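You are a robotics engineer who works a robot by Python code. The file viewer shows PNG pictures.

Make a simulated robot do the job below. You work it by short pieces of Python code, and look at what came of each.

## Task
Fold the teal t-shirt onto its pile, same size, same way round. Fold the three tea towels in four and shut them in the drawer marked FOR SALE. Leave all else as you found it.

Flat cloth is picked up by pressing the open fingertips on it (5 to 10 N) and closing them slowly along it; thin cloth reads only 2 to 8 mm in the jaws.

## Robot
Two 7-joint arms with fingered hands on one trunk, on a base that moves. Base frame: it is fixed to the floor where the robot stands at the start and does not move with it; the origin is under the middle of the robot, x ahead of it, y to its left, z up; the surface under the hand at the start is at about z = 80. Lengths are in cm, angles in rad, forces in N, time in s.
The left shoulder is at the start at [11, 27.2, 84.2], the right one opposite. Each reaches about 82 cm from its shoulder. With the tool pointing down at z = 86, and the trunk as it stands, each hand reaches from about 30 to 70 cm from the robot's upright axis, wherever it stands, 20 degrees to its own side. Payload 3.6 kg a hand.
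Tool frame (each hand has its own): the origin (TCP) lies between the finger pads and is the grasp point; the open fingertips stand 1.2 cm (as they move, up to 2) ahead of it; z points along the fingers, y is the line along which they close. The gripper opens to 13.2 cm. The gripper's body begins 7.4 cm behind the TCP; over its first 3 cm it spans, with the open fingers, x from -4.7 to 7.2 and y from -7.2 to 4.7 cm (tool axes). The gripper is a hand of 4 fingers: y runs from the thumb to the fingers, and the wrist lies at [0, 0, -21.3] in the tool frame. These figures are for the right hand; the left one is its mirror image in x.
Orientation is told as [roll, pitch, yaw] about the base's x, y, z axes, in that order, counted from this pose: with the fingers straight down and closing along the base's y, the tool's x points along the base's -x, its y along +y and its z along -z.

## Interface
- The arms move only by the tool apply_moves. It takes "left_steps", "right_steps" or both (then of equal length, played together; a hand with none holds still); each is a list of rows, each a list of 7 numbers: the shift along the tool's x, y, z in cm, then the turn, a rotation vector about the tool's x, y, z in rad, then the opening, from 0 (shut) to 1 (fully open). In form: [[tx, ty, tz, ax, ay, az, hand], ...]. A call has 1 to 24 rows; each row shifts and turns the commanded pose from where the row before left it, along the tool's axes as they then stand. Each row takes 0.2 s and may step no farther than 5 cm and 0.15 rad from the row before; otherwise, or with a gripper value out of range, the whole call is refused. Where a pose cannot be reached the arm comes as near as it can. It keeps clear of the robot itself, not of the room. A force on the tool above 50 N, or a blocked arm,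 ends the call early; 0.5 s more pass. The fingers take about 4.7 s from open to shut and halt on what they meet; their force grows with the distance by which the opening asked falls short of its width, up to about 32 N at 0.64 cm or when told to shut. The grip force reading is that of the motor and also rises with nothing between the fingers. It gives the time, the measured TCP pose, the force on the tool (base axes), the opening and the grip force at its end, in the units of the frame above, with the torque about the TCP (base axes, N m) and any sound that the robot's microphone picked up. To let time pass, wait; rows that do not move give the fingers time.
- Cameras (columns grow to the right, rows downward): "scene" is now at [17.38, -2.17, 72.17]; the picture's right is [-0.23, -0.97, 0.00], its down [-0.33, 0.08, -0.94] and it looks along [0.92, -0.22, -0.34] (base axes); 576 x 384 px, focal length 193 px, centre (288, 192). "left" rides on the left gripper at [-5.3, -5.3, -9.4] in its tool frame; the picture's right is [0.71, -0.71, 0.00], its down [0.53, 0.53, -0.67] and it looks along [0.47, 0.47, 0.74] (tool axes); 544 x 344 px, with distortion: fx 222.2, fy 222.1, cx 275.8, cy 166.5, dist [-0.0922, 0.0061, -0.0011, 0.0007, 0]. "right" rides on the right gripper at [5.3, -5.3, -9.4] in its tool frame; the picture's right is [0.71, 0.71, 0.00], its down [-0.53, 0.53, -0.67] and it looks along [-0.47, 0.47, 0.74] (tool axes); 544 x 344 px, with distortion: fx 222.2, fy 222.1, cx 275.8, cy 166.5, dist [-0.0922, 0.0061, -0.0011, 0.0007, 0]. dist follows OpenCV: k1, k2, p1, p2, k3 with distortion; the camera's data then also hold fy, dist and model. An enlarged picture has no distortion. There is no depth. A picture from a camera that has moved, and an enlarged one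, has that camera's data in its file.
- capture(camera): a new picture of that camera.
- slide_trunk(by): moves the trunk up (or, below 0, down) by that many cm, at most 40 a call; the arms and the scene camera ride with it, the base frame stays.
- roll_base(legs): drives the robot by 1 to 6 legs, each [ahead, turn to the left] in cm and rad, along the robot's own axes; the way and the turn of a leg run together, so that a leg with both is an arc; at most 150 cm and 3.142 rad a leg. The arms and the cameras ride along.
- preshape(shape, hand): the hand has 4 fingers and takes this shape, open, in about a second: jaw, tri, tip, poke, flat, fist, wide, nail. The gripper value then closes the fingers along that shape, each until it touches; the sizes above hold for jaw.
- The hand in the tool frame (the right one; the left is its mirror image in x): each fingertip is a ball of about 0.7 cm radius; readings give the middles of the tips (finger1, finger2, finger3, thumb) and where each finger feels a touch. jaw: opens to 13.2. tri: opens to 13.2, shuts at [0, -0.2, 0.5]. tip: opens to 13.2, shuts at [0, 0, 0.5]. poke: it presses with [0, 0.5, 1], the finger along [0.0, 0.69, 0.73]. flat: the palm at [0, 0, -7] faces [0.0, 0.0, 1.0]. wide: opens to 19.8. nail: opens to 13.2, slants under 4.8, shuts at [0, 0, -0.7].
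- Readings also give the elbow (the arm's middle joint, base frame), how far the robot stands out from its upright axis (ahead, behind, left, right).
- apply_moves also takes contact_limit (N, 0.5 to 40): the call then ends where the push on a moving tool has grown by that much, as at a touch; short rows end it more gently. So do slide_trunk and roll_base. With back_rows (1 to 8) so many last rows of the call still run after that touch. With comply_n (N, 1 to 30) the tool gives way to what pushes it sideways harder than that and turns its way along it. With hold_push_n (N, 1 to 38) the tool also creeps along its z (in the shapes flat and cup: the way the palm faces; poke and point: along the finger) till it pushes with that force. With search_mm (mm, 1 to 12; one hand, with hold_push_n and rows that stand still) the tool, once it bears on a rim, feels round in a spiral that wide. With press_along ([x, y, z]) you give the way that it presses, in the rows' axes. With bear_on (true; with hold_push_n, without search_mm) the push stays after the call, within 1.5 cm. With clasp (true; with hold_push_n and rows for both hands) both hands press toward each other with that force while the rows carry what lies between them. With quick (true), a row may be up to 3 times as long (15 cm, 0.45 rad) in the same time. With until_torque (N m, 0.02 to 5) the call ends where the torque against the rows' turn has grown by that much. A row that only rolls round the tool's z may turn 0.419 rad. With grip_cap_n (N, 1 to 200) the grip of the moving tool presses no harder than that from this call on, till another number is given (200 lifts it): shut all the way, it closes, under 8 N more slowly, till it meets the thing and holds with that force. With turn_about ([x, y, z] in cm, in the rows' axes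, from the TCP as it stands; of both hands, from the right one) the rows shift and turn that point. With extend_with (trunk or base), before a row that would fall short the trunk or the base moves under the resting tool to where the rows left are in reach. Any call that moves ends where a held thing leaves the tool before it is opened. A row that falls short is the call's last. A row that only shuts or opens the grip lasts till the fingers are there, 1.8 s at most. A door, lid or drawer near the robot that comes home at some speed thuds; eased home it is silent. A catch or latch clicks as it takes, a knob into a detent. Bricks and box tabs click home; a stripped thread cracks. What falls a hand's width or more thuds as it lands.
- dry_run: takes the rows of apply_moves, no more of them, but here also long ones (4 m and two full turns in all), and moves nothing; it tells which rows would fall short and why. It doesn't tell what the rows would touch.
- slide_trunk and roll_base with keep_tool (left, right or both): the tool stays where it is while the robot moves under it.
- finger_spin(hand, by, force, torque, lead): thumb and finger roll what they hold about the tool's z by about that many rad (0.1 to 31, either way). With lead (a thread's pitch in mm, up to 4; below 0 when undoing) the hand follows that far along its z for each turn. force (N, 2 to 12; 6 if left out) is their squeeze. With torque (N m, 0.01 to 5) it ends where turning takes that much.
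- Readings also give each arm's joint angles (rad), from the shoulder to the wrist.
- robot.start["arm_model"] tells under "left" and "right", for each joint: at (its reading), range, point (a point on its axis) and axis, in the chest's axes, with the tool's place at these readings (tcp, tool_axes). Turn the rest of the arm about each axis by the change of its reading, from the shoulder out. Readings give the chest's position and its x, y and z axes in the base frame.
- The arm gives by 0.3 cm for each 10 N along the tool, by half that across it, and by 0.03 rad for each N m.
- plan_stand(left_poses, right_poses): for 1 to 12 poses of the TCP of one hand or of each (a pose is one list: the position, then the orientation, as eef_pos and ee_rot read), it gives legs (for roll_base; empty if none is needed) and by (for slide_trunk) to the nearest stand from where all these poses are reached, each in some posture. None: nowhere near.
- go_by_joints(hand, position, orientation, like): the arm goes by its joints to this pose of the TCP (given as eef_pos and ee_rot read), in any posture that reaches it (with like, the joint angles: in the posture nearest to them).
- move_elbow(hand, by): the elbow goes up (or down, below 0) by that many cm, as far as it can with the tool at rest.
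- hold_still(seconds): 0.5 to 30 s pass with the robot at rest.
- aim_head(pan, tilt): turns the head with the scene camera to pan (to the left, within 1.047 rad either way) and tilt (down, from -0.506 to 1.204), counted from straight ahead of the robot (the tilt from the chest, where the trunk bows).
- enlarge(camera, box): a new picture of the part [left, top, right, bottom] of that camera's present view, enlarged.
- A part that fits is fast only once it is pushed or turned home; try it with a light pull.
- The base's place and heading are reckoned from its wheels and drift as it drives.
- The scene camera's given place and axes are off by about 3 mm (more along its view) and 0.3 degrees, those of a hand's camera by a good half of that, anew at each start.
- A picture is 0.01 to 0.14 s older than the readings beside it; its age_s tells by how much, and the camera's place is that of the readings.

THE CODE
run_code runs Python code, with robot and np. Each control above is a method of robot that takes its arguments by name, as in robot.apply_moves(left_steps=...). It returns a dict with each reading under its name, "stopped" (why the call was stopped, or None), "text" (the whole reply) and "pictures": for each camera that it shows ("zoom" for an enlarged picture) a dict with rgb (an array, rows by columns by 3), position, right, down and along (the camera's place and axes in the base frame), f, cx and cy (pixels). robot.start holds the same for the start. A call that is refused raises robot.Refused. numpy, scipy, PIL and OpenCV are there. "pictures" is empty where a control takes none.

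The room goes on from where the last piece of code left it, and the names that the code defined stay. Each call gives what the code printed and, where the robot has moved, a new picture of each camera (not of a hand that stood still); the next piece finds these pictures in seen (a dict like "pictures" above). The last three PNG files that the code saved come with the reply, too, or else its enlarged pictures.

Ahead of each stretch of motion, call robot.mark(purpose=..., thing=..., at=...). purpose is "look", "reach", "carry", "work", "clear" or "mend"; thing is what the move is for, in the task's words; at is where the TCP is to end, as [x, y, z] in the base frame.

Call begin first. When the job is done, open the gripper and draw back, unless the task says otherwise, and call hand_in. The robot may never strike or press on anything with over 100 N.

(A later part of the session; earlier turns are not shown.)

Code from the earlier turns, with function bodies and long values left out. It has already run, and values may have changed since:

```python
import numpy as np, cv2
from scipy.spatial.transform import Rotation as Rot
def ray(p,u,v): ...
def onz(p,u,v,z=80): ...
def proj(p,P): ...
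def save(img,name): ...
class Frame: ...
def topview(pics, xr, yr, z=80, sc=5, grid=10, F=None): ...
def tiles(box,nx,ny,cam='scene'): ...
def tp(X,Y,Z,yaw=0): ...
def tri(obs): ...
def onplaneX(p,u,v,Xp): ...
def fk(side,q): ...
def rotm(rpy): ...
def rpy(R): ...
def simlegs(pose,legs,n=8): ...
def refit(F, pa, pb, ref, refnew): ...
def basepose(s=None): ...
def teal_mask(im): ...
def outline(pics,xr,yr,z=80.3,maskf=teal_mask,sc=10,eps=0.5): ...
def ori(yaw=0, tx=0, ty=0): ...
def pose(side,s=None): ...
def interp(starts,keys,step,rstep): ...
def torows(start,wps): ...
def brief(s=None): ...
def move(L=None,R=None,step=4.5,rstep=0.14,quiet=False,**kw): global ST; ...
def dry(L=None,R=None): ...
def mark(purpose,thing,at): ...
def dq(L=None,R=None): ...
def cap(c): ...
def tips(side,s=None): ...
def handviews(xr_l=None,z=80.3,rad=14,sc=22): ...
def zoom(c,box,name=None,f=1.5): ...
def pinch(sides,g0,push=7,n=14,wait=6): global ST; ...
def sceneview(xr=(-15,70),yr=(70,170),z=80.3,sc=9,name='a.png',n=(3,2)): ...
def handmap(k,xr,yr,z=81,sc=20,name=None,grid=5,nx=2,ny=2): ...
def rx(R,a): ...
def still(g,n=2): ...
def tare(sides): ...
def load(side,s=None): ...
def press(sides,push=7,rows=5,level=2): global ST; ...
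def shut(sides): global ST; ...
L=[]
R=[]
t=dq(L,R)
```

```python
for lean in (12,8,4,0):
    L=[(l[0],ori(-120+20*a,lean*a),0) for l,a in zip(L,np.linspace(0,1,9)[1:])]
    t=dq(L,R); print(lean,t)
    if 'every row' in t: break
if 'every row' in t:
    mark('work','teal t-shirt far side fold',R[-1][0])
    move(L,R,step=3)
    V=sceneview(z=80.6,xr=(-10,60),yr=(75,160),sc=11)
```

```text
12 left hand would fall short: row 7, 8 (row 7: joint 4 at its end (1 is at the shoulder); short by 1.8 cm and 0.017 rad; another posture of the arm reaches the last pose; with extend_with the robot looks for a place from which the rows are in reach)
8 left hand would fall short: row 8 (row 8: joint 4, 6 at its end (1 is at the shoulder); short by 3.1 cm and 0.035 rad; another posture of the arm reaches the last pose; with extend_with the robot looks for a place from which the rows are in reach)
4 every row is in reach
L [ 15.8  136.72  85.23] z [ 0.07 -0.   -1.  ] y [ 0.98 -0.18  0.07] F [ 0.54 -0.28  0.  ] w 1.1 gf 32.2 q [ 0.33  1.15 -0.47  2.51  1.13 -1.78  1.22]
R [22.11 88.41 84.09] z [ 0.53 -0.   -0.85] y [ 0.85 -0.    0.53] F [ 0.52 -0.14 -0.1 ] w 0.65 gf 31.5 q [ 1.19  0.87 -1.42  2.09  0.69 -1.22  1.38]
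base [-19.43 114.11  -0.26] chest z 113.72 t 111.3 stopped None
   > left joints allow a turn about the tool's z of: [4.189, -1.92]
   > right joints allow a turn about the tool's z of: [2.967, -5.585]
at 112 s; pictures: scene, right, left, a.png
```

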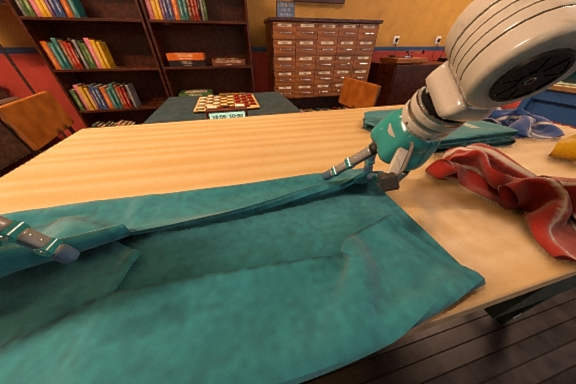

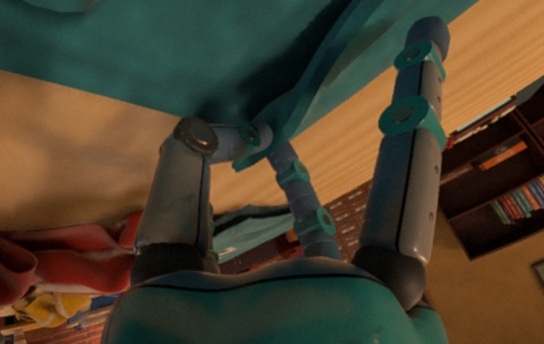

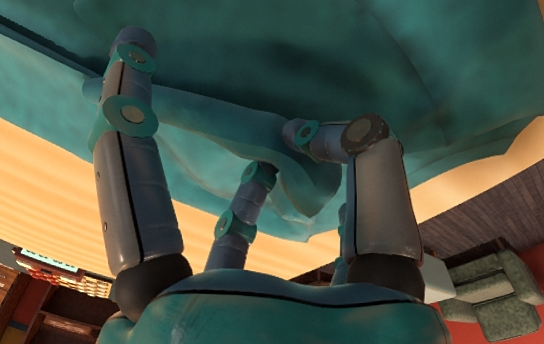

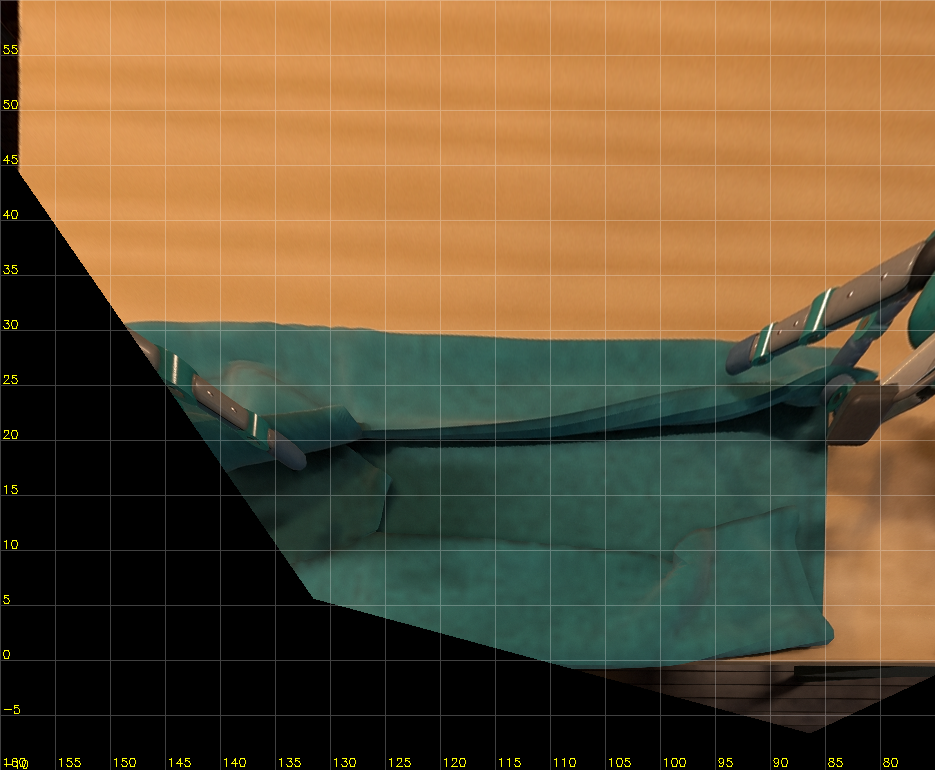

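```python
mark('clear','teal t-shirt far side fold',[20,88,96])
move(L=[([15.8,136.7,85.0],ori(-100,3),.25)],R=[([21.8,88.4,83.9],ori(-90,30),.2)],quiet=True)
ST=robot.apply_moves(left_steps=still(.25,1),right_steps=still(.2,1))
L=[([14,136.7,84],ori(-100,-8),.3),([11,136.7,83.5],ori(-100,-18),.3),([13,136.5,90],ori(-100,-15),.3),([24,136,98],ori(-100,-5),.3)]
R=[([19.5,88.4,83],ori(-90,15),.2),([16,88.4,82.6],ori(-90,5),.2),([15,88.4,88],ori(-90,0),.25),([18,88.4,98],ori(-90,0),.3)]
t=dq(L,R); print(t)
if 'every row' in t:
    move(L,R,step=2.5)
    V=sceneview(z=80.8,xr=(-10,60),yr=(75,160),sc=11)
```

```text
every row is in reach
L [ 24.04 136.07  97.93] z [-0.09 -0.01 -1.  ] y [ 0.98 -0.17 -0.09] F [-0.26 -0.18 -0.4 ] w 4.1 gf 0.0 q [ 0.94  1.33 -0.66  2.13  1.72 -1.78  1.1 ]
R [17.94 88.37 98.05] z [-0.  0. -1.] y [1. 0. 0.] F [-0.1 -0.3  0.1] w 3.84 gf 0.1 q [ 1.51  0.88 -1.22  1.88  1.67 -1.59  1.04]
base [-19.44 114.1   -0.26] chest z 113.99 t 116.3 stopped None
   > left joints allow a turn about the tool's z of: [4.014, -1.92]
   > right joints allow a turn about the tool's z of: [1.92, -4.014]
at 116 s; pictures: scene, right, left, a.png
```

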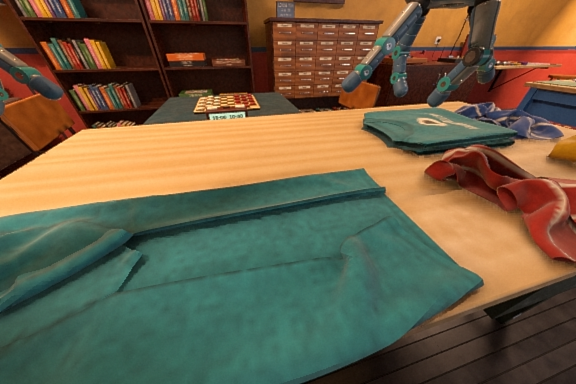

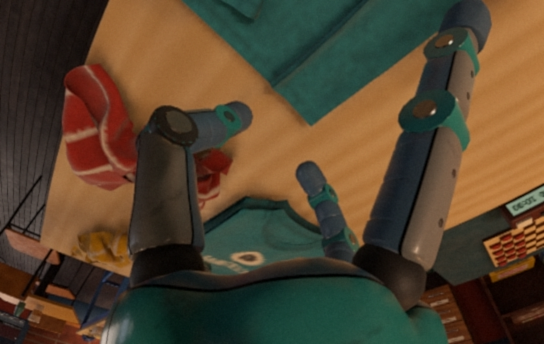

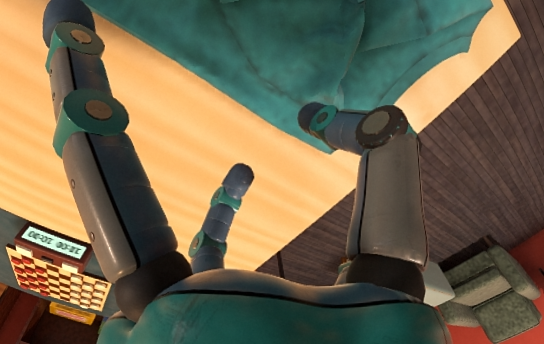

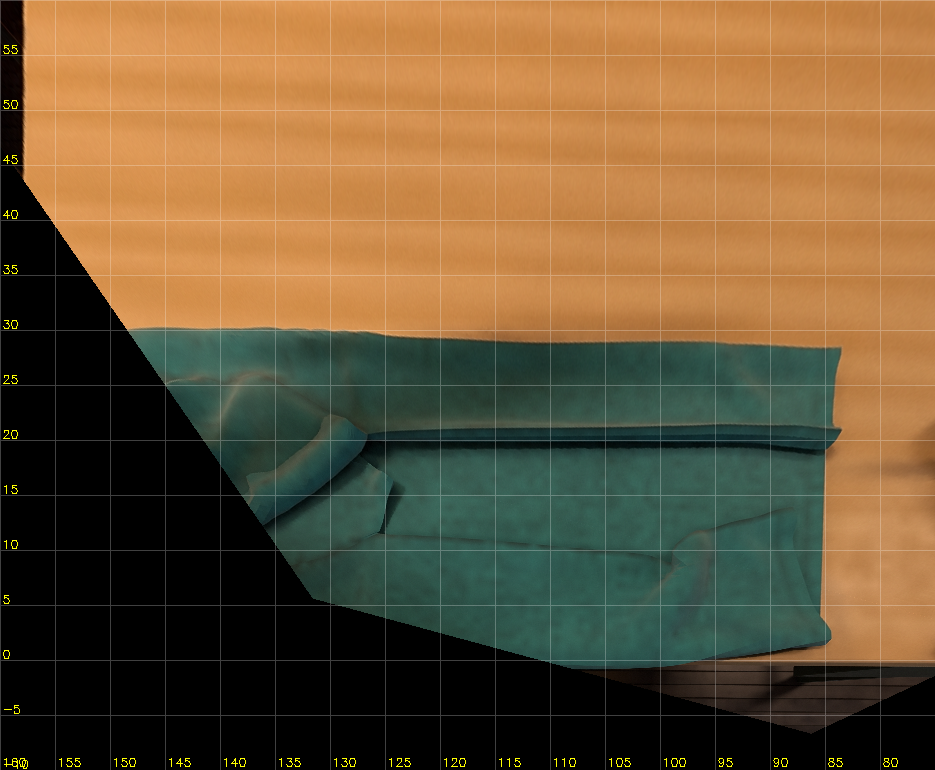

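```python
mark('look','teal t-shirt',pose('left')[0])
ST=robot.aim_head(pan=0.6,tilt=0.75)
V2=sceneview(z=81,xr=(-10,45),yr=(105,165),sc=14)
zoom('scene',[100,130,400,330],'b.png')
handmap('left',(-5,35),(118,162),z=81.3,name='c.png');
```

```text
at 118 s; pictures: scene, a.png, b.png, c.png
```

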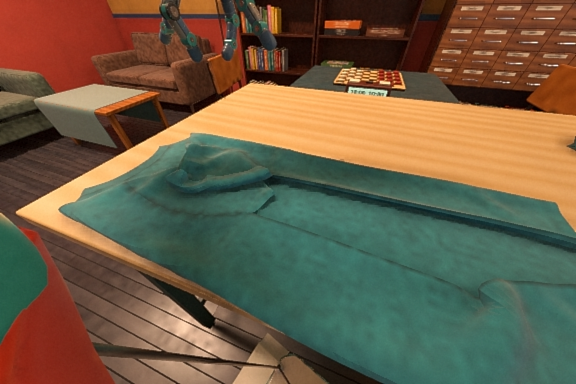

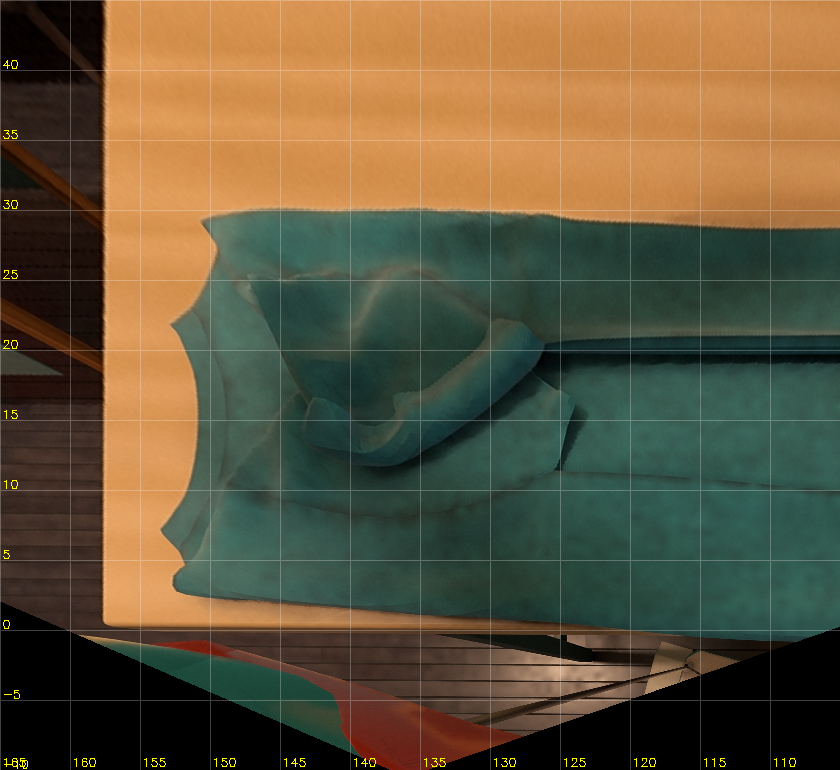

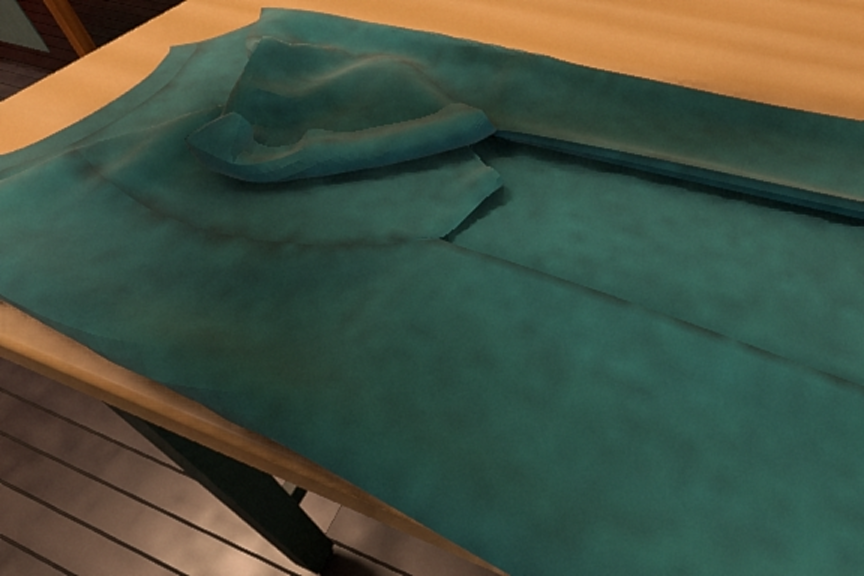

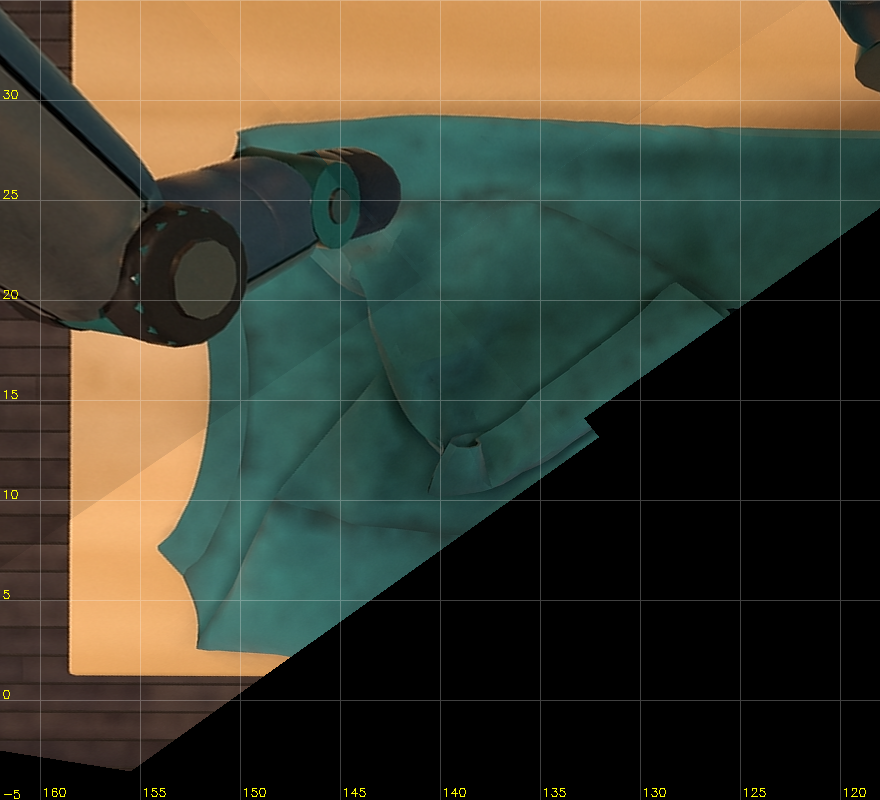

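```python
def emu(stand,K):
    # map poses wanted at another stand (X,Y,heading in degrees) onto the present stand
    if K is None: return None
    b=basepose(); Rz=Rot.from_euler('z',b[2]-np.radians(stand[2])).as_matrix(); dz=stand[3] if len(stand)>3 else 0
    return [(Rz@(np.array(p,float)-[stand[0],stand[1],dz])+[b[0],b[1],0],Rz@Rm,g) for p,Rm,g in K]
def dqs(stand,L=None,R=None):
    t=dq(emu(stand,L),emu(stand,R)); return t.replace('; with extend_with the robot looks for a place from which the rows are in reach','').replace(' (1 is at the shoulder)','')
for st in [(-24,126,-60),(-23,122,-62),(-24,124,-70)]:
  for yl,yr in [(-165,-165),(-165,15),(-195,-195),(-195,-15)]:
    print(st,yl,yr,dqs(st,L=[([28,100,100],ori(yl),.35),([25,87.5,88],ori(yl),.35),([25,87.5,81.5],ori(yl),.35)],R=[([0,85,100],ori((yr-90)/2),.35),([3,87.5,88],ori(yr),.35),([3,87.5,81.5],ori(yr),.35)]))
```

```text
(-24, 126, -60) -165 -165 every row is in reach
(-24, 126, -60) -165 15 every row is in reach
(-24, 126, -60) -195 -195 every row is in reach
(-24, 126, -60) -195 -15 every row is in reach
(-23, 122, -62) -165 -165 every row is in reach
(-23, 122, -62) -165 15 every row is in reach
(-23, 122, -62) -195 -195 every row is in reach
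(-23, 122, -62) -195 -15 every row is in reach
(-24, 124, -70) -165 -165 right hand would fall short: row 2, 3 (row 2: the arm would meet the robot's body; short by 1.4 cm and 0.07 rad; the last pose is in reach with the trunk moved by -10.0 cm)
(-24, 124, -70) -165 15 right hand would fall short: row 2, 3 (row 2: the arm would meet the robot's body; short by 1.1 cm and 0.087 rad; the last pose is in reach with the trunk moved by -10.0 cm)
(-24, 124, -70) -195 -195 right hand would fall short: row 2, 3 (row 2: the arm would meet the robot's body; short by 1.5 cm and 0.105 rad; the last pose is in reach with the trunk moved by -10.0 cm)
(-24, 124, -70) -195 -15 right hand would fall short: row 2, 3 (row 2: the arm would meet the robot's body; short by 1.2 cm and 0.052 rad; the last pose is in reach with the trunk moved by -10.0 cm)
at 118 s; pictures: scene
```

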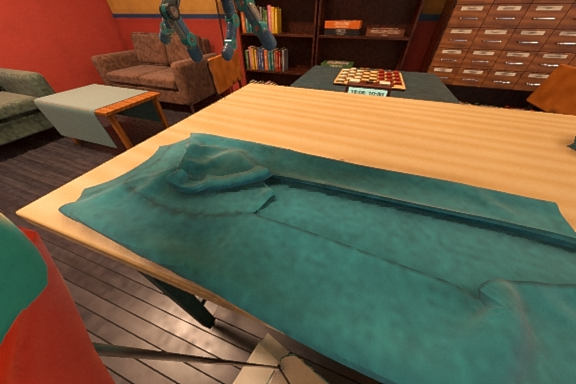

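```python
def short(t):
    import re
    if 'every row' in t: return 'OK'
    return '; '.join(f"{a[0]}:{b}:{c[:28]}:{d}" for a,b,c,d in re.findall(r'(left|right) hand would fall short: row ([\d, ]+) \(row \d+: ([^;]+); short by ([\d.]+)',t)) or t
for h,ya in [(-90,128),(-90,135),(-80,128),(-80,135)]:
  for tx,ty in [(30,0),(45,0),(60,0),(40,-20)]:
    o=[]
    for z in (97,85):
        o.append(short(dqs((-23,ya,h),L=[([25,90,100],ori(-180),0),([25,90,z],ori(-180,0,ty),0)],R=[([-15,90,100],ori(-135,tx/2,0),0),([3,90,z],ori(-180,tx,ty),0)])))
    print(h,ya,tx,ty,o)
```

```text
-90 128 30 0 ['r:2:the arm would meet the robot:1.6', 'r:2:the arm would meet the robot:2.8']
-90 128 45 0 ['OK', 'OK']
-90 128 60 0 ['OK', 'OK']
-90 128 40 -20 ['OK', 'OK']
-90 135 30 0 ['r:2:the arm would meet the robot:4.9', 'r:2:the arm would meet the robot:6.7']
-90 135 45 0 ['OK', 'r:2:the arm would meet the robot:1.2']
-90 135 60 0 ['OK', 'OK']
-90 135 40 -20 ['OK', 'OK']
-80 128 30 0 ['OK', 'OK']
-80 128 45 0 ['OK', 'OK']
-80 128 60 0 ['OK', 'OK']
-80 128 40 -20 ['OK', 'OK']
-80 135 30 0 ['OK', 'OK']
-80 135 45 0 ['OK', 'OK']
-80 135 60 0 ['OK', 'OK']
-80 135 40 -20 ['OK', 'OK']
at 118 s; pictures: scene
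```

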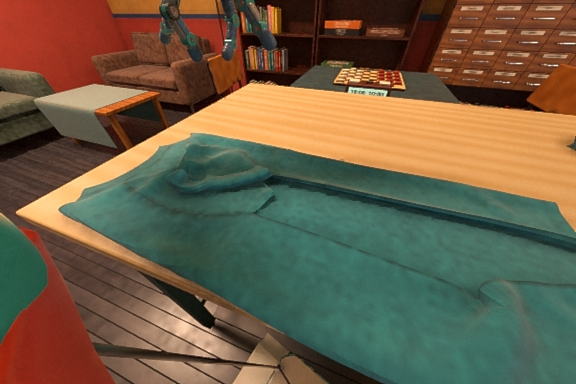

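```python
for lean in (-4,-7,-10):
    L=[([19.5,136.5,87],ori(-135,lean/2),.42),([19,136.3,82.9],ori(-141,lean/2),.42),([15,133.2,82.7],ori(-141,lean),.42),([11.5,130.6,82.7],ori(-141,lean),.42),([12,130,88],ori(-141,-12),.42),([24,130,97],ori(-130,-5),.31)]
    t=dq(L); print(lean,short(t))
    if 'every row' in t: break
if 'every row' in t:
    mark('work','teal t-shirt, smooth the far sleeve',L[3][0])
    move(L,step=2.5)
    zoom('scene',[100,130,400,330],'b.png')
```

```text
-4 OK
L [ 23.98 130.    96.89] z [-0.09 -0.   -1.  ] y [ 0.77 -0.64 -0.07] F [ 0.24 -0.18 -0.1 ] w 4.14 gf 0.0 q [ 1.11  1.18 -0.85  2.1   1.68 -1.75  0.72]
R [18.02 88.36 97.96] z [-0.  0. -1.] y [1. 0. 0.] F [ 0.43 -0.58  0.  ] w 3.84 gf 0.0 q [ 1.51  0.88 -1.22  1.88  1.67 -1.59  1.04]
base [-19.43 114.11  -0.26] chest z 113.83 t 122.9 stopped None
   > left joints allow a turn about the tool's z of: [3.665, -2.269]
at 123 s; pictures: scene, left, b.png
```

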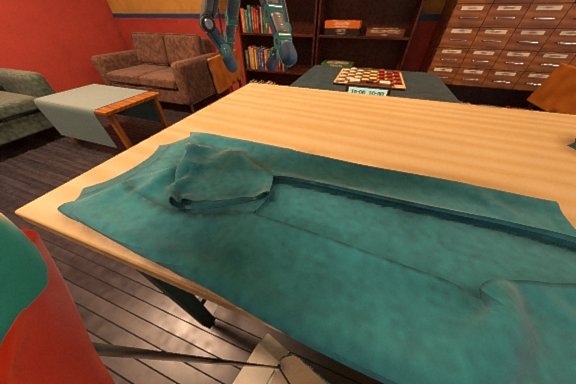

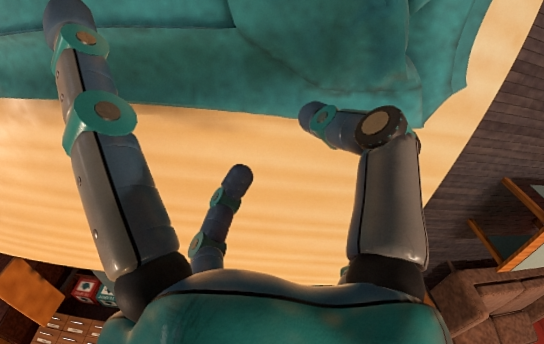

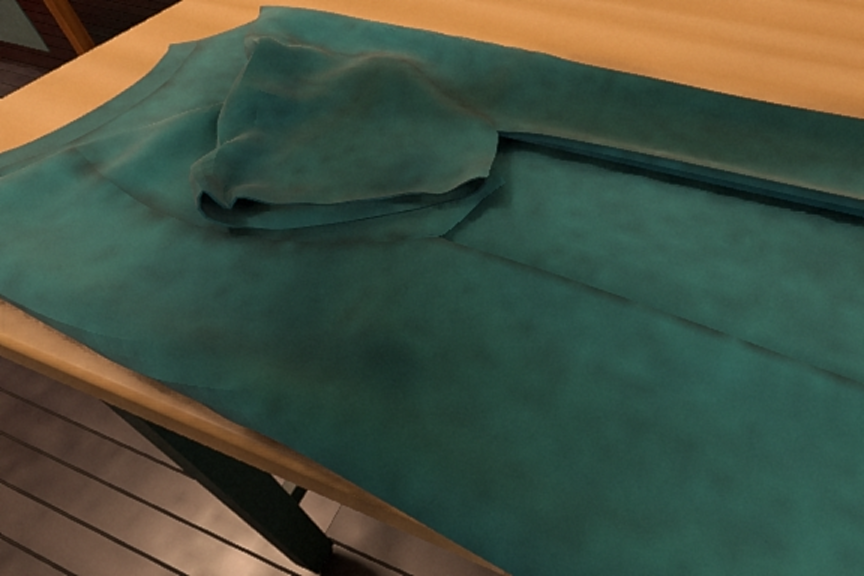

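```python
legs=[[-5.2,-0.74]]
print(simlegs(basepose(),legs)[-1])
mark('reach','teal t-shirt hem corners',[4.5,87.5,82])
ST=robot.roll_base(legs=legs); 
ST=robot.aim_head(pan=0.35,tilt=0.7); brief()
V=sceneview(z=80.5,xr=(-10,40),yr=(70,125),sc=14)
L=[([24.5,88,92],ori(-185),.31),([24.3,87.6,86],ori(-190),.31)]
R=[([0,83,93],ori(-175),.31),([4.5,87.6,86],ori(-190),.31)]
print(short(dq(L,R)))
```

```text
[-23.53 117.11  -1.  ]
L [ 22.15 101.09  96.88] z [-0.07  0.06 -1.  ] y [ 0.12 -0.99 -0.07] F [-0.04 -0.22  0.1 ] w 4.14 gf 0.0 q [ 1.11  1.17 -0.85  2.1   1.68 -1.75  0.72]
R [-10.55  74.5   98.02] z [ 0.  0. -1.] y [ 0.74 -0.68  0.  ] F [-0.49 -0.64  0.2 ] w 3.84 gf 0.1 q [ 1.51  0.89 -1.22  1.89  1.67 -1.59  1.04]
base [-20.32 118.73  -1.01] chest z 113.81 t 127.0 stopped None
OK
at 127 s; pictures: scene, right, left, a.png
```

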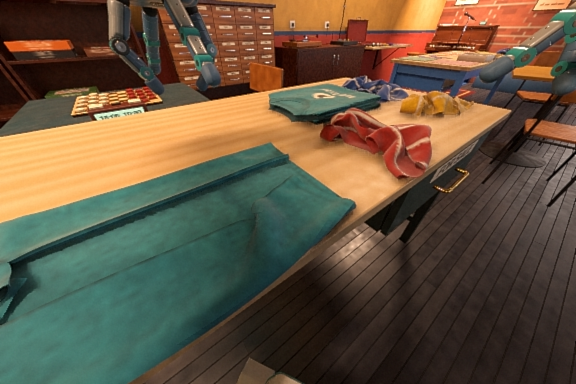

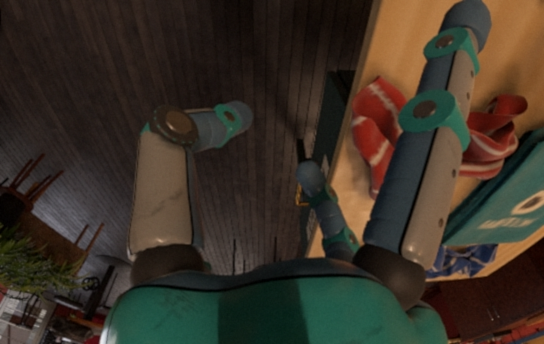

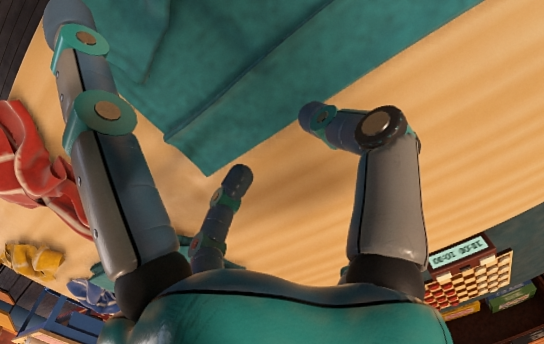

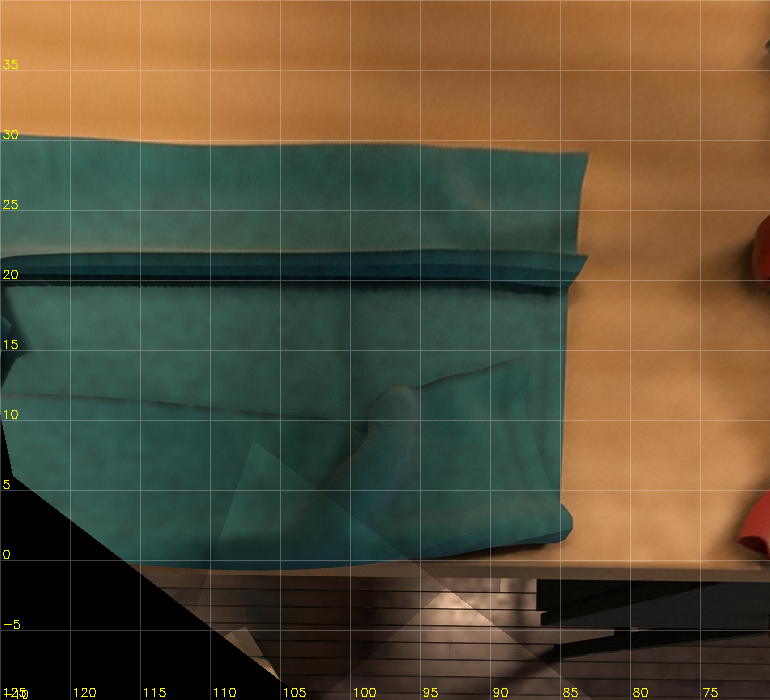

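```python
move(L,R)
save(handviews(z=80.5,rad=10,sc=30),'a.png')
```

```text
L [24.31 87.65 85.97] z [ 0.  0. -1.] y [-0.17 -0.98 -0.  ] F [ 0.18 -0.26  0.2 ] w 4.14 gf 0.1 q [ 1.14  0.79 -1.05  1.57  1.33 -1.6   0.21]
R [ 4.67 87.6  85.99] z [-0. -0. -1.] y [-0.18 -0.98  0.  ] F [-0.32 -0.26  0.1 ] w 3.91 gf 0.0 q [ 1.5   0.24 -1.4   1.49  1.46 -1.44  2.28]
base [-20.32 118.73  -1.01] chest z 113.74 t 129.3 stopped None
   > left joints allow a turn about the tool's z of: [3.142, -2.967]
   > right joints allow a turn about the tool's z of: [0.698, -5.236]
at 129 s; pictures: scene, right, left, a.png
```

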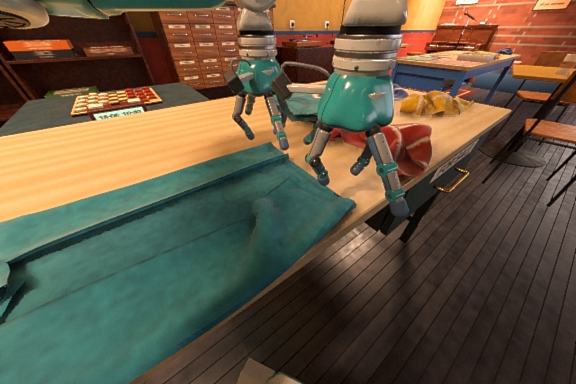

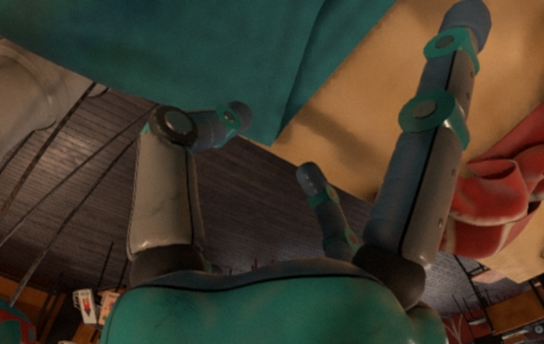

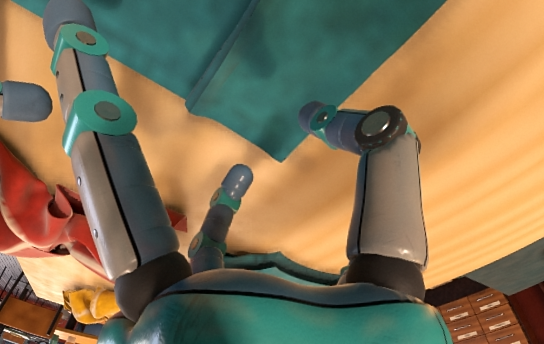

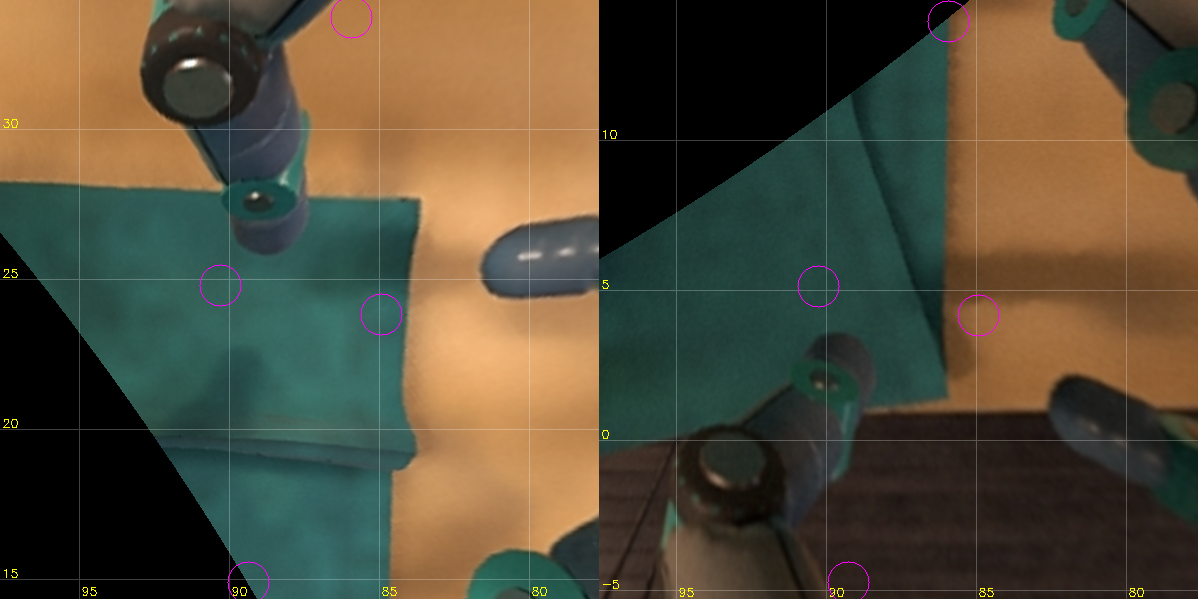

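```python
move(L=[([23.8,86.2,84],rx(ori(-190),.05),.31),([23.8,86.2,82.3],rx(ori(-190),.06),.31)],R=[([4.9,87.6,84],rx(ori(-190),.05),.31),([4.9,87.6,82.0],rx(ori(-190),.06),.31)],step=2,quiet=True)
tare(['left','right']); press(['left','right'],rows=6); shut(['left','right'])
pl,_=pose('left'); pr,_=pose('right')
move(L=[([23.8,86.5,85.5],ori(-190),0)],R=[([4.9,87.8,85.2],ori(-190),0)],step=1)
zoom('left',[160,70,400,230],'a.png');zoom('right',[150,70,390,230],'b.png');zoom('scene',[210,100,420,240],'c.png');
```

```text
press left f 7.8 y -1.17 x 0.50 h 2.7 z 81.47
 press right f 6.8 y 0.19 x 0.41 h 2.7 z 81.19
L [23.79 86.25 81.41] z [ 0.01  0.05 -1.  ] y [-0.17 -0.98 -0.06] F [0.21 1.1  5.9 ] w 1.14 gf 32.2 q [ 1.13  0.68 -1.11  1.41  1.28 -1.57  0.16]
R [ 4.88 87.81 81.07] z [ 0.01  0.07 -1.  ] y [-0.17 -0.98 -0.07] F [0.49 0.64 3.  ] w 1.1 gf 31.7 q [ 1.4   0.21 -1.42  1.41  1.42 -1.35  2.2 ]
base [-20.32 118.73  -1.01] chest z 113.73 t 135.0 stopped None
   > left joints allow a turn about the tool's z of: [3.142, -3.142]
   > right joints allow a turn about the tool's z of: [0.873, -5.061]
left [[-8.34, -0.04, 0.02], [-0.03, -0.42, 0.38], [8.24, 0.02, -0.04], [0.07, -1.87, 0.29]]
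right [[8.22, 0.04, 0.09], [0.02, -0.43, 0.42], [-8.3, 0.04, 0.03], [-0.08, -1.71, 0.34]]
L [23.77 86.53 85.23] z [ 0.  0. -1.] y [-0.17 -0.99 -0.  ] F [-0.32 -0.26 -0.6 ] w 1.14 gf 32.2 q [ 1.14  0.75 -1.05  1.52  1.31 -1.59  0.21]
R [ 4.9  87.75 85.06] z [-0.01 -0.   -1.  ] y [-0.17 -0.98  0.  ] F [ 0.22 -0.04 -0.3 ] w 1.1 gf 32.3 q [ 1.48  0.22 -1.4   1.46  1.44 -1.45  2.26]
base [-20.32 118.73  -1.01] chest z 113.72 t 136.7 stopped None
   > left joints allow a turn about the tool's z of: [3.142, -2.967]
   > right joints allow a turn about the tool's z of: [0.698, -5.236]
at 137 s; pictures: scene, right, left, a.png, b.png, c.png
```

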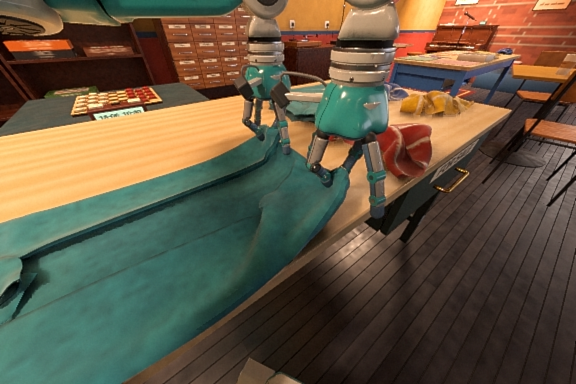

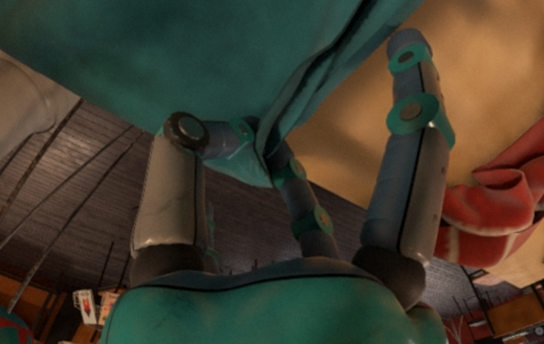

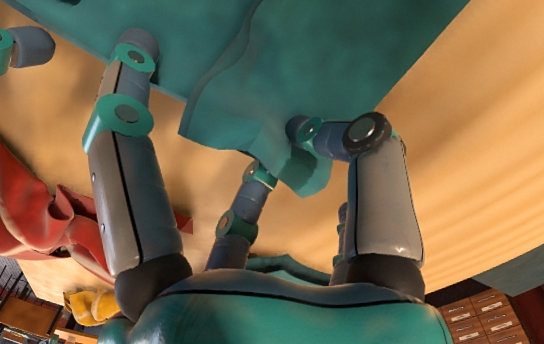

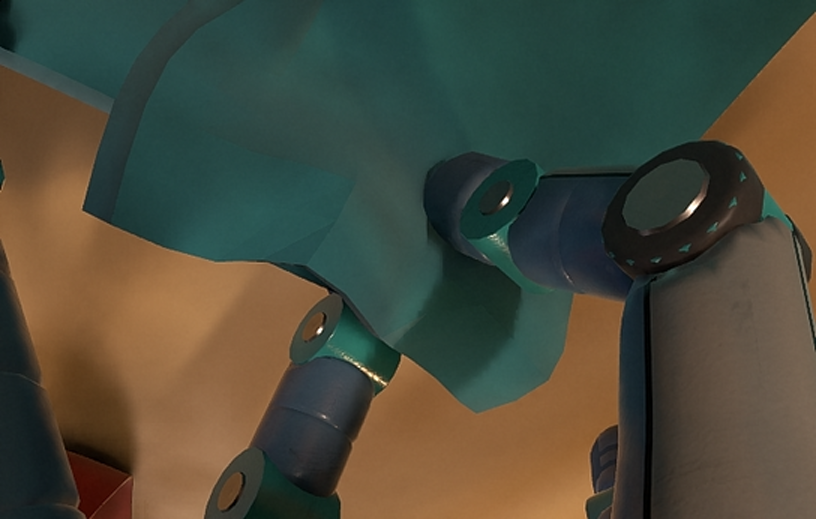

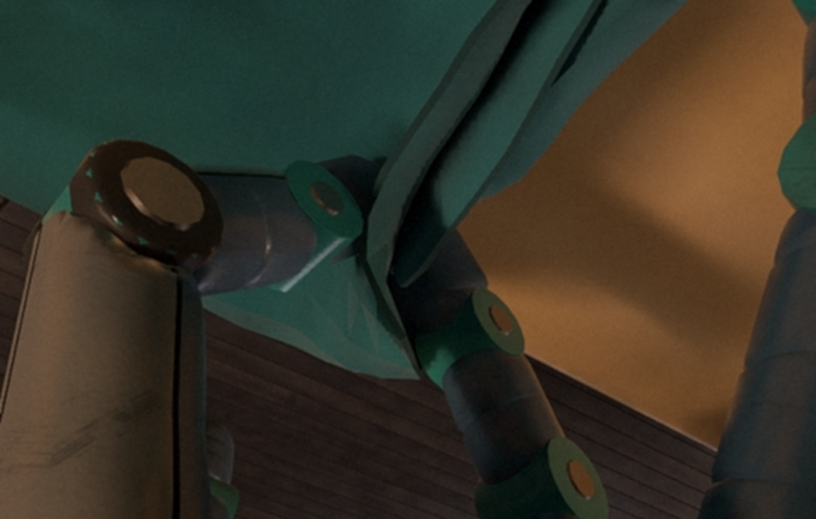

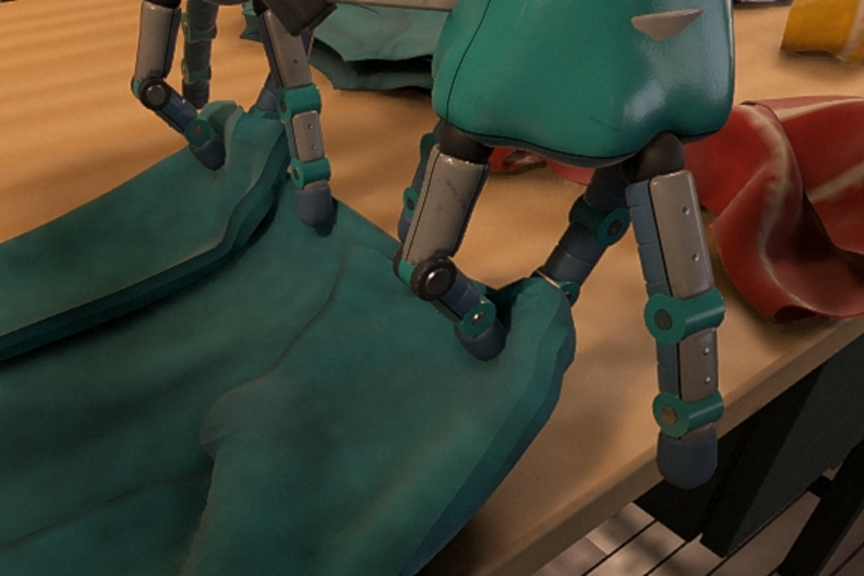

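```python
Lp=([24.2,90,96],ori(-185,0,-15),0); Rp=([4.9,91,96],ori(-185,40,-15),0)
Lv=([24.2,88,92],ori(-187,0,-5),0); Rv=([4.9,89,92],ori(-187,5,-5),0)
for st in [(-20.3,118.7,-58),(-25.1,126.3,-58)]:
    print(st,'v',short(dqs(st,[Lv],[Rv])))
for st in [(-25.1,126.3,-58),(-24.4,126.5,-70),(-23.7,126.8,-80),(-23,127,-90),(-25,127,-90)]:
    print(st,'t',short(dqs(st,[Lp],[Rp])))
```

```text
(-20.3, 118.7, -58) v OK
(-25.1, 126.3, -58) v OK
(-25.1, 126.3, -58) t OK
(-24.4, 126.5, -70) t OK
(-23.7, 126.8, -80) t OK
(-23, 127, -90) t OK
(-25, 127, -90) t r:1:the arm would meet the robot:3.8
at 137 s; pictures: scene
```

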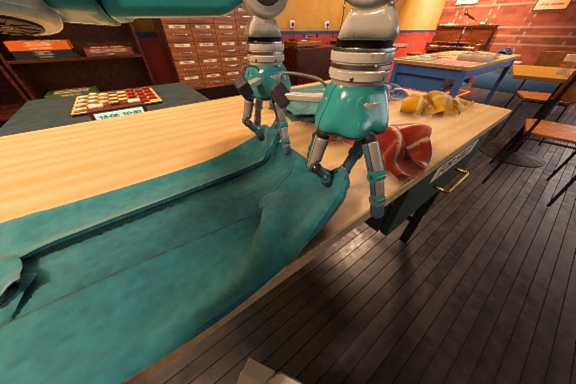

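```python
mark('work','teal t-shirt half fold',[4.9,146,85])
ST=robot.roll_base(legs=[[-8.5,0]],keep_tool='both'); brief()
Rp=([4.9,91.5,96],ori(-187,48,-15),0); Lp=([24.2,90.5,96],ori(-185,0,-15),0)
t=dq([Lv,Lp],[Rv,Rp]); print(short(t))
if 'every row' in t and not ST['stopped']:
    move([Lv,Lp],[Rv,Rp],step=2.5)
    ST=robot.roll_base(legs=[[0,float(-np.pi/2-basepose()[2])]],keep_tool='both'); brief()
```

```text
L [23.71 86.41 85.28] z [ 0.  0. -1.] y [-0.17 -0.98  0.  ] F [-0.26 -0.18 -0.2 ] w 1.14 gf 32.7 q [ 1.27  0.54 -1.06  0.98  1.3  -1.55 -0.1 ]
R [ 4.78 87.68 85.07] z [-0. -0. -1.] y [-0.18 -0.98  0.  ] F [ 0.66  0.37 -0.3 ] w 1.1 gf 32.0 q [ 1.5   0.13 -1.35  1.04  1.47 -1.44  1.93]
base [-24.95 125.84  -1.01] chest z 113.73 t 139.8 stopped None
OK
L [24.17 90.45 95.98] z [-0.   -0.26 -0.97] y [-0.09 -0.96  0.26] F [-0.1 -0.3 -0.6] w 1.1 gf 32.4 q [ 1.2   0.88 -0.86  1.55  1.34 -1.55  0.19]
R [ 4.94 91.43 96.01] z [ 0.74 -0.22 -0.64] y [-0.18 -0.97  0.13] F [ 0.5 -0.  -0.7] w 1.06 gf 32.0 q [ 1.41  0.5  -1.33  2.01  0.59 -1.16  2.65]
base [-24.94 125.82  -1.01] chest z 113.73 t 142.3 stopped None
   > left joints allow a turn about the tool's z of: [3.142, -2.967]
   > right joints allow a turn about the tool's z of: [1.396, -3.491]
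L [24.69 91.11 96.  ] z [ 0.   -0.25 -0.97] y [-0.08 -0.96  0.25] F [-0.32 -0.26 -0.3 ] w 1.1 gf 31.9 q [ 0.53  2.   -0.65  2.22  1.68 -1.    0.49]
R [ 5.4  91.81 95.98] z [ 0.74 -0.22 -0.64] y [-0.17 -0.98  0.13] F [ 0.06 -0.42 -1.  ] w 1.06 gf 31.9 q [ 1.58  0.05 -1.37  1.59  0.85 -0.81  2.24]
base [-21.69 126.35  -1.55] chest z 113.63 t 147.9 stopped None
at 148 s; pictures: scene, right, left
```

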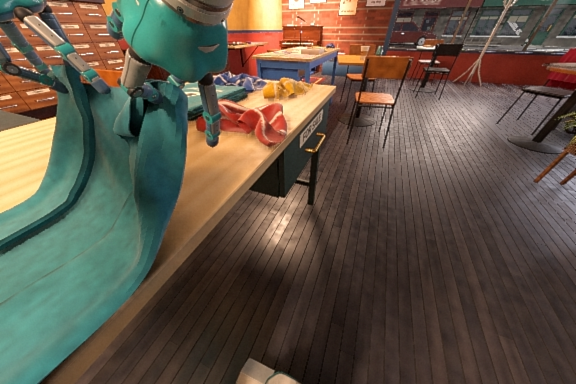

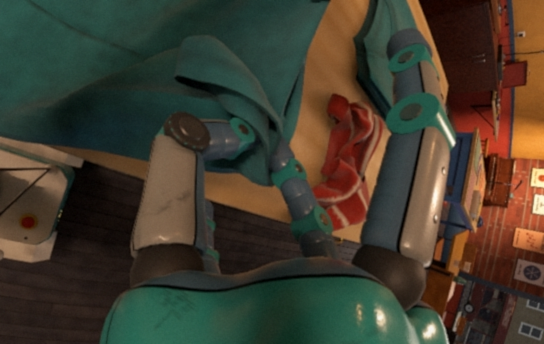

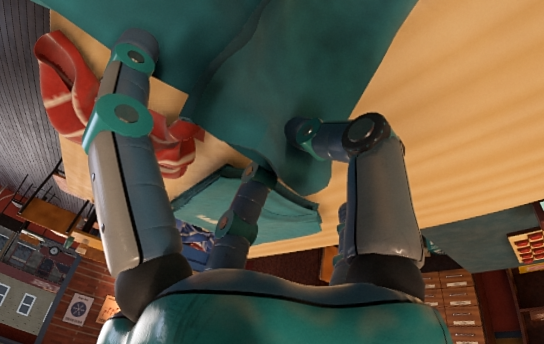

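```python
ST=robot.roll_base(legs=[[-42,0]]); brief()
ST=robot.aim_head(pan=0.9,tilt=0.75)
V=sceneview(z=80.5,xr=(-10,45),yr=(95,165),sc=12)
```

```text
L [ 23.69 132.65  96.1 ] z [ 0.   -0.26 -0.97] y [-0.08 -0.96  0.26] F [-0.28 -0.04  0.  ] w 1.1 gf 31.9 q [ 0.53  2.   -0.65  2.22  1.68 -1.    0.49]
R [  4.39 133.4   96.04] z [ 0.74 -0.22 -0.64] y [-0.17 -0.98  0.14] F [ 0.04 -0.28 -0.8 ] w 1.06 gf 31.9 q [ 1.58  0.05 -1.37  1.59  0.85 -0.81  2.24]
base [-23.2  167.27  -1.55] chest z 113.62 t 151.1 stopped None
at 153 s; pictures: scene, right, left, a.png
```

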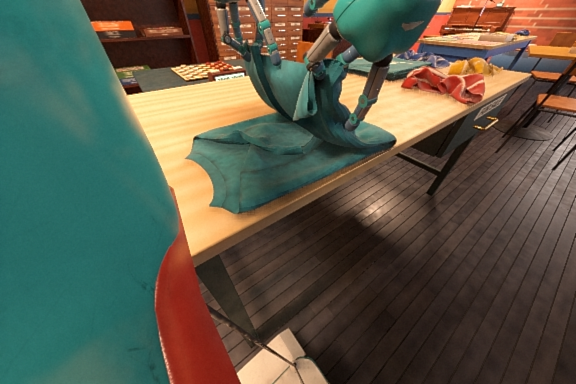

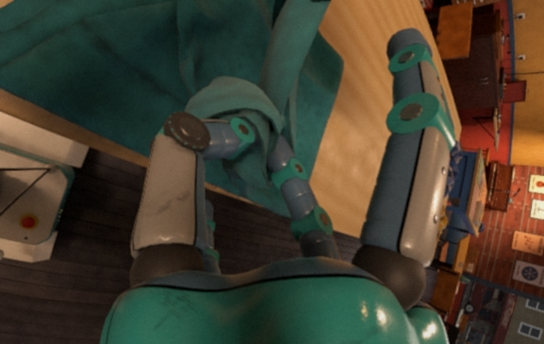

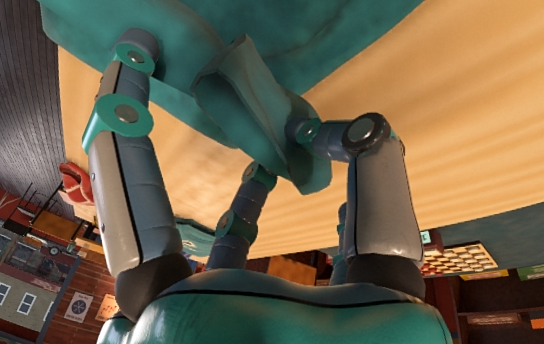

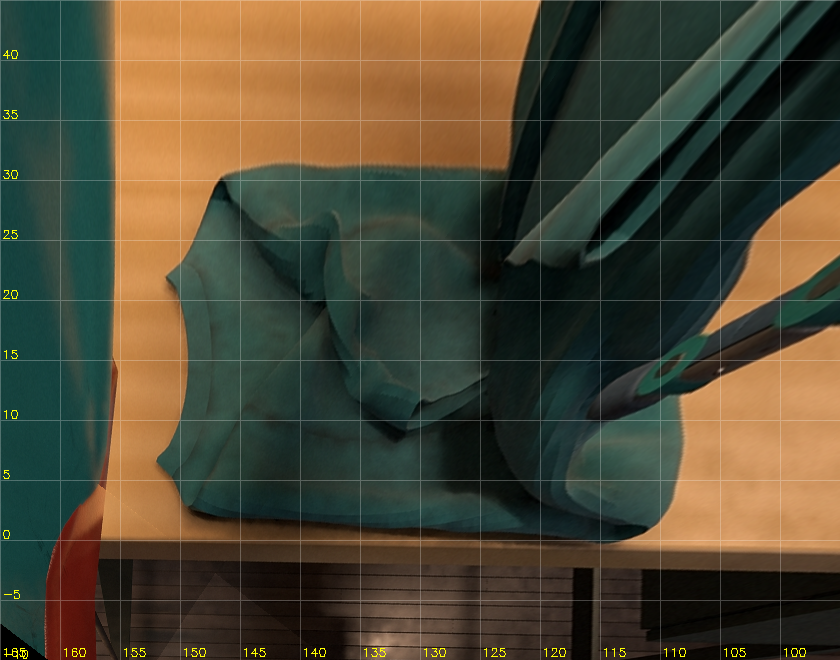

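```python
zoom('scene',[170,30,420,220],'b.png')
pl,Rl=pose('left'); pr,Rr=pose('right')
l=[(pl+[0,5,0],Rl,0)]; r_=[(pr+[0,5,0],Rr,0)]
for st in [(-23.5,182.3,-89),(-24.3,182,-75),(-25.5,181.8,-60)]:
    print(st,short(dqs(st,l,r_)))
Lf=[([24.3,141.5,90],ori(-185,0,-25),0),([24.5,145,85.5],ori(-185,0,-32),0)]
Rf=[([4.6,142.5,90],ori(-187,20,-22),0),([4.8,146,85.2],ori(-187,3,-30),0)]
print(short(dqs((-25.5,181.8,-60),l+Lf,r_+Rf)))
```

```text
(-23.5, 182.3, -89) OK
(-24.3, 182, -75) OK
(-25.5, 181.8, -60) OK
OK
at 153 s; pictures: scene, b.png
```

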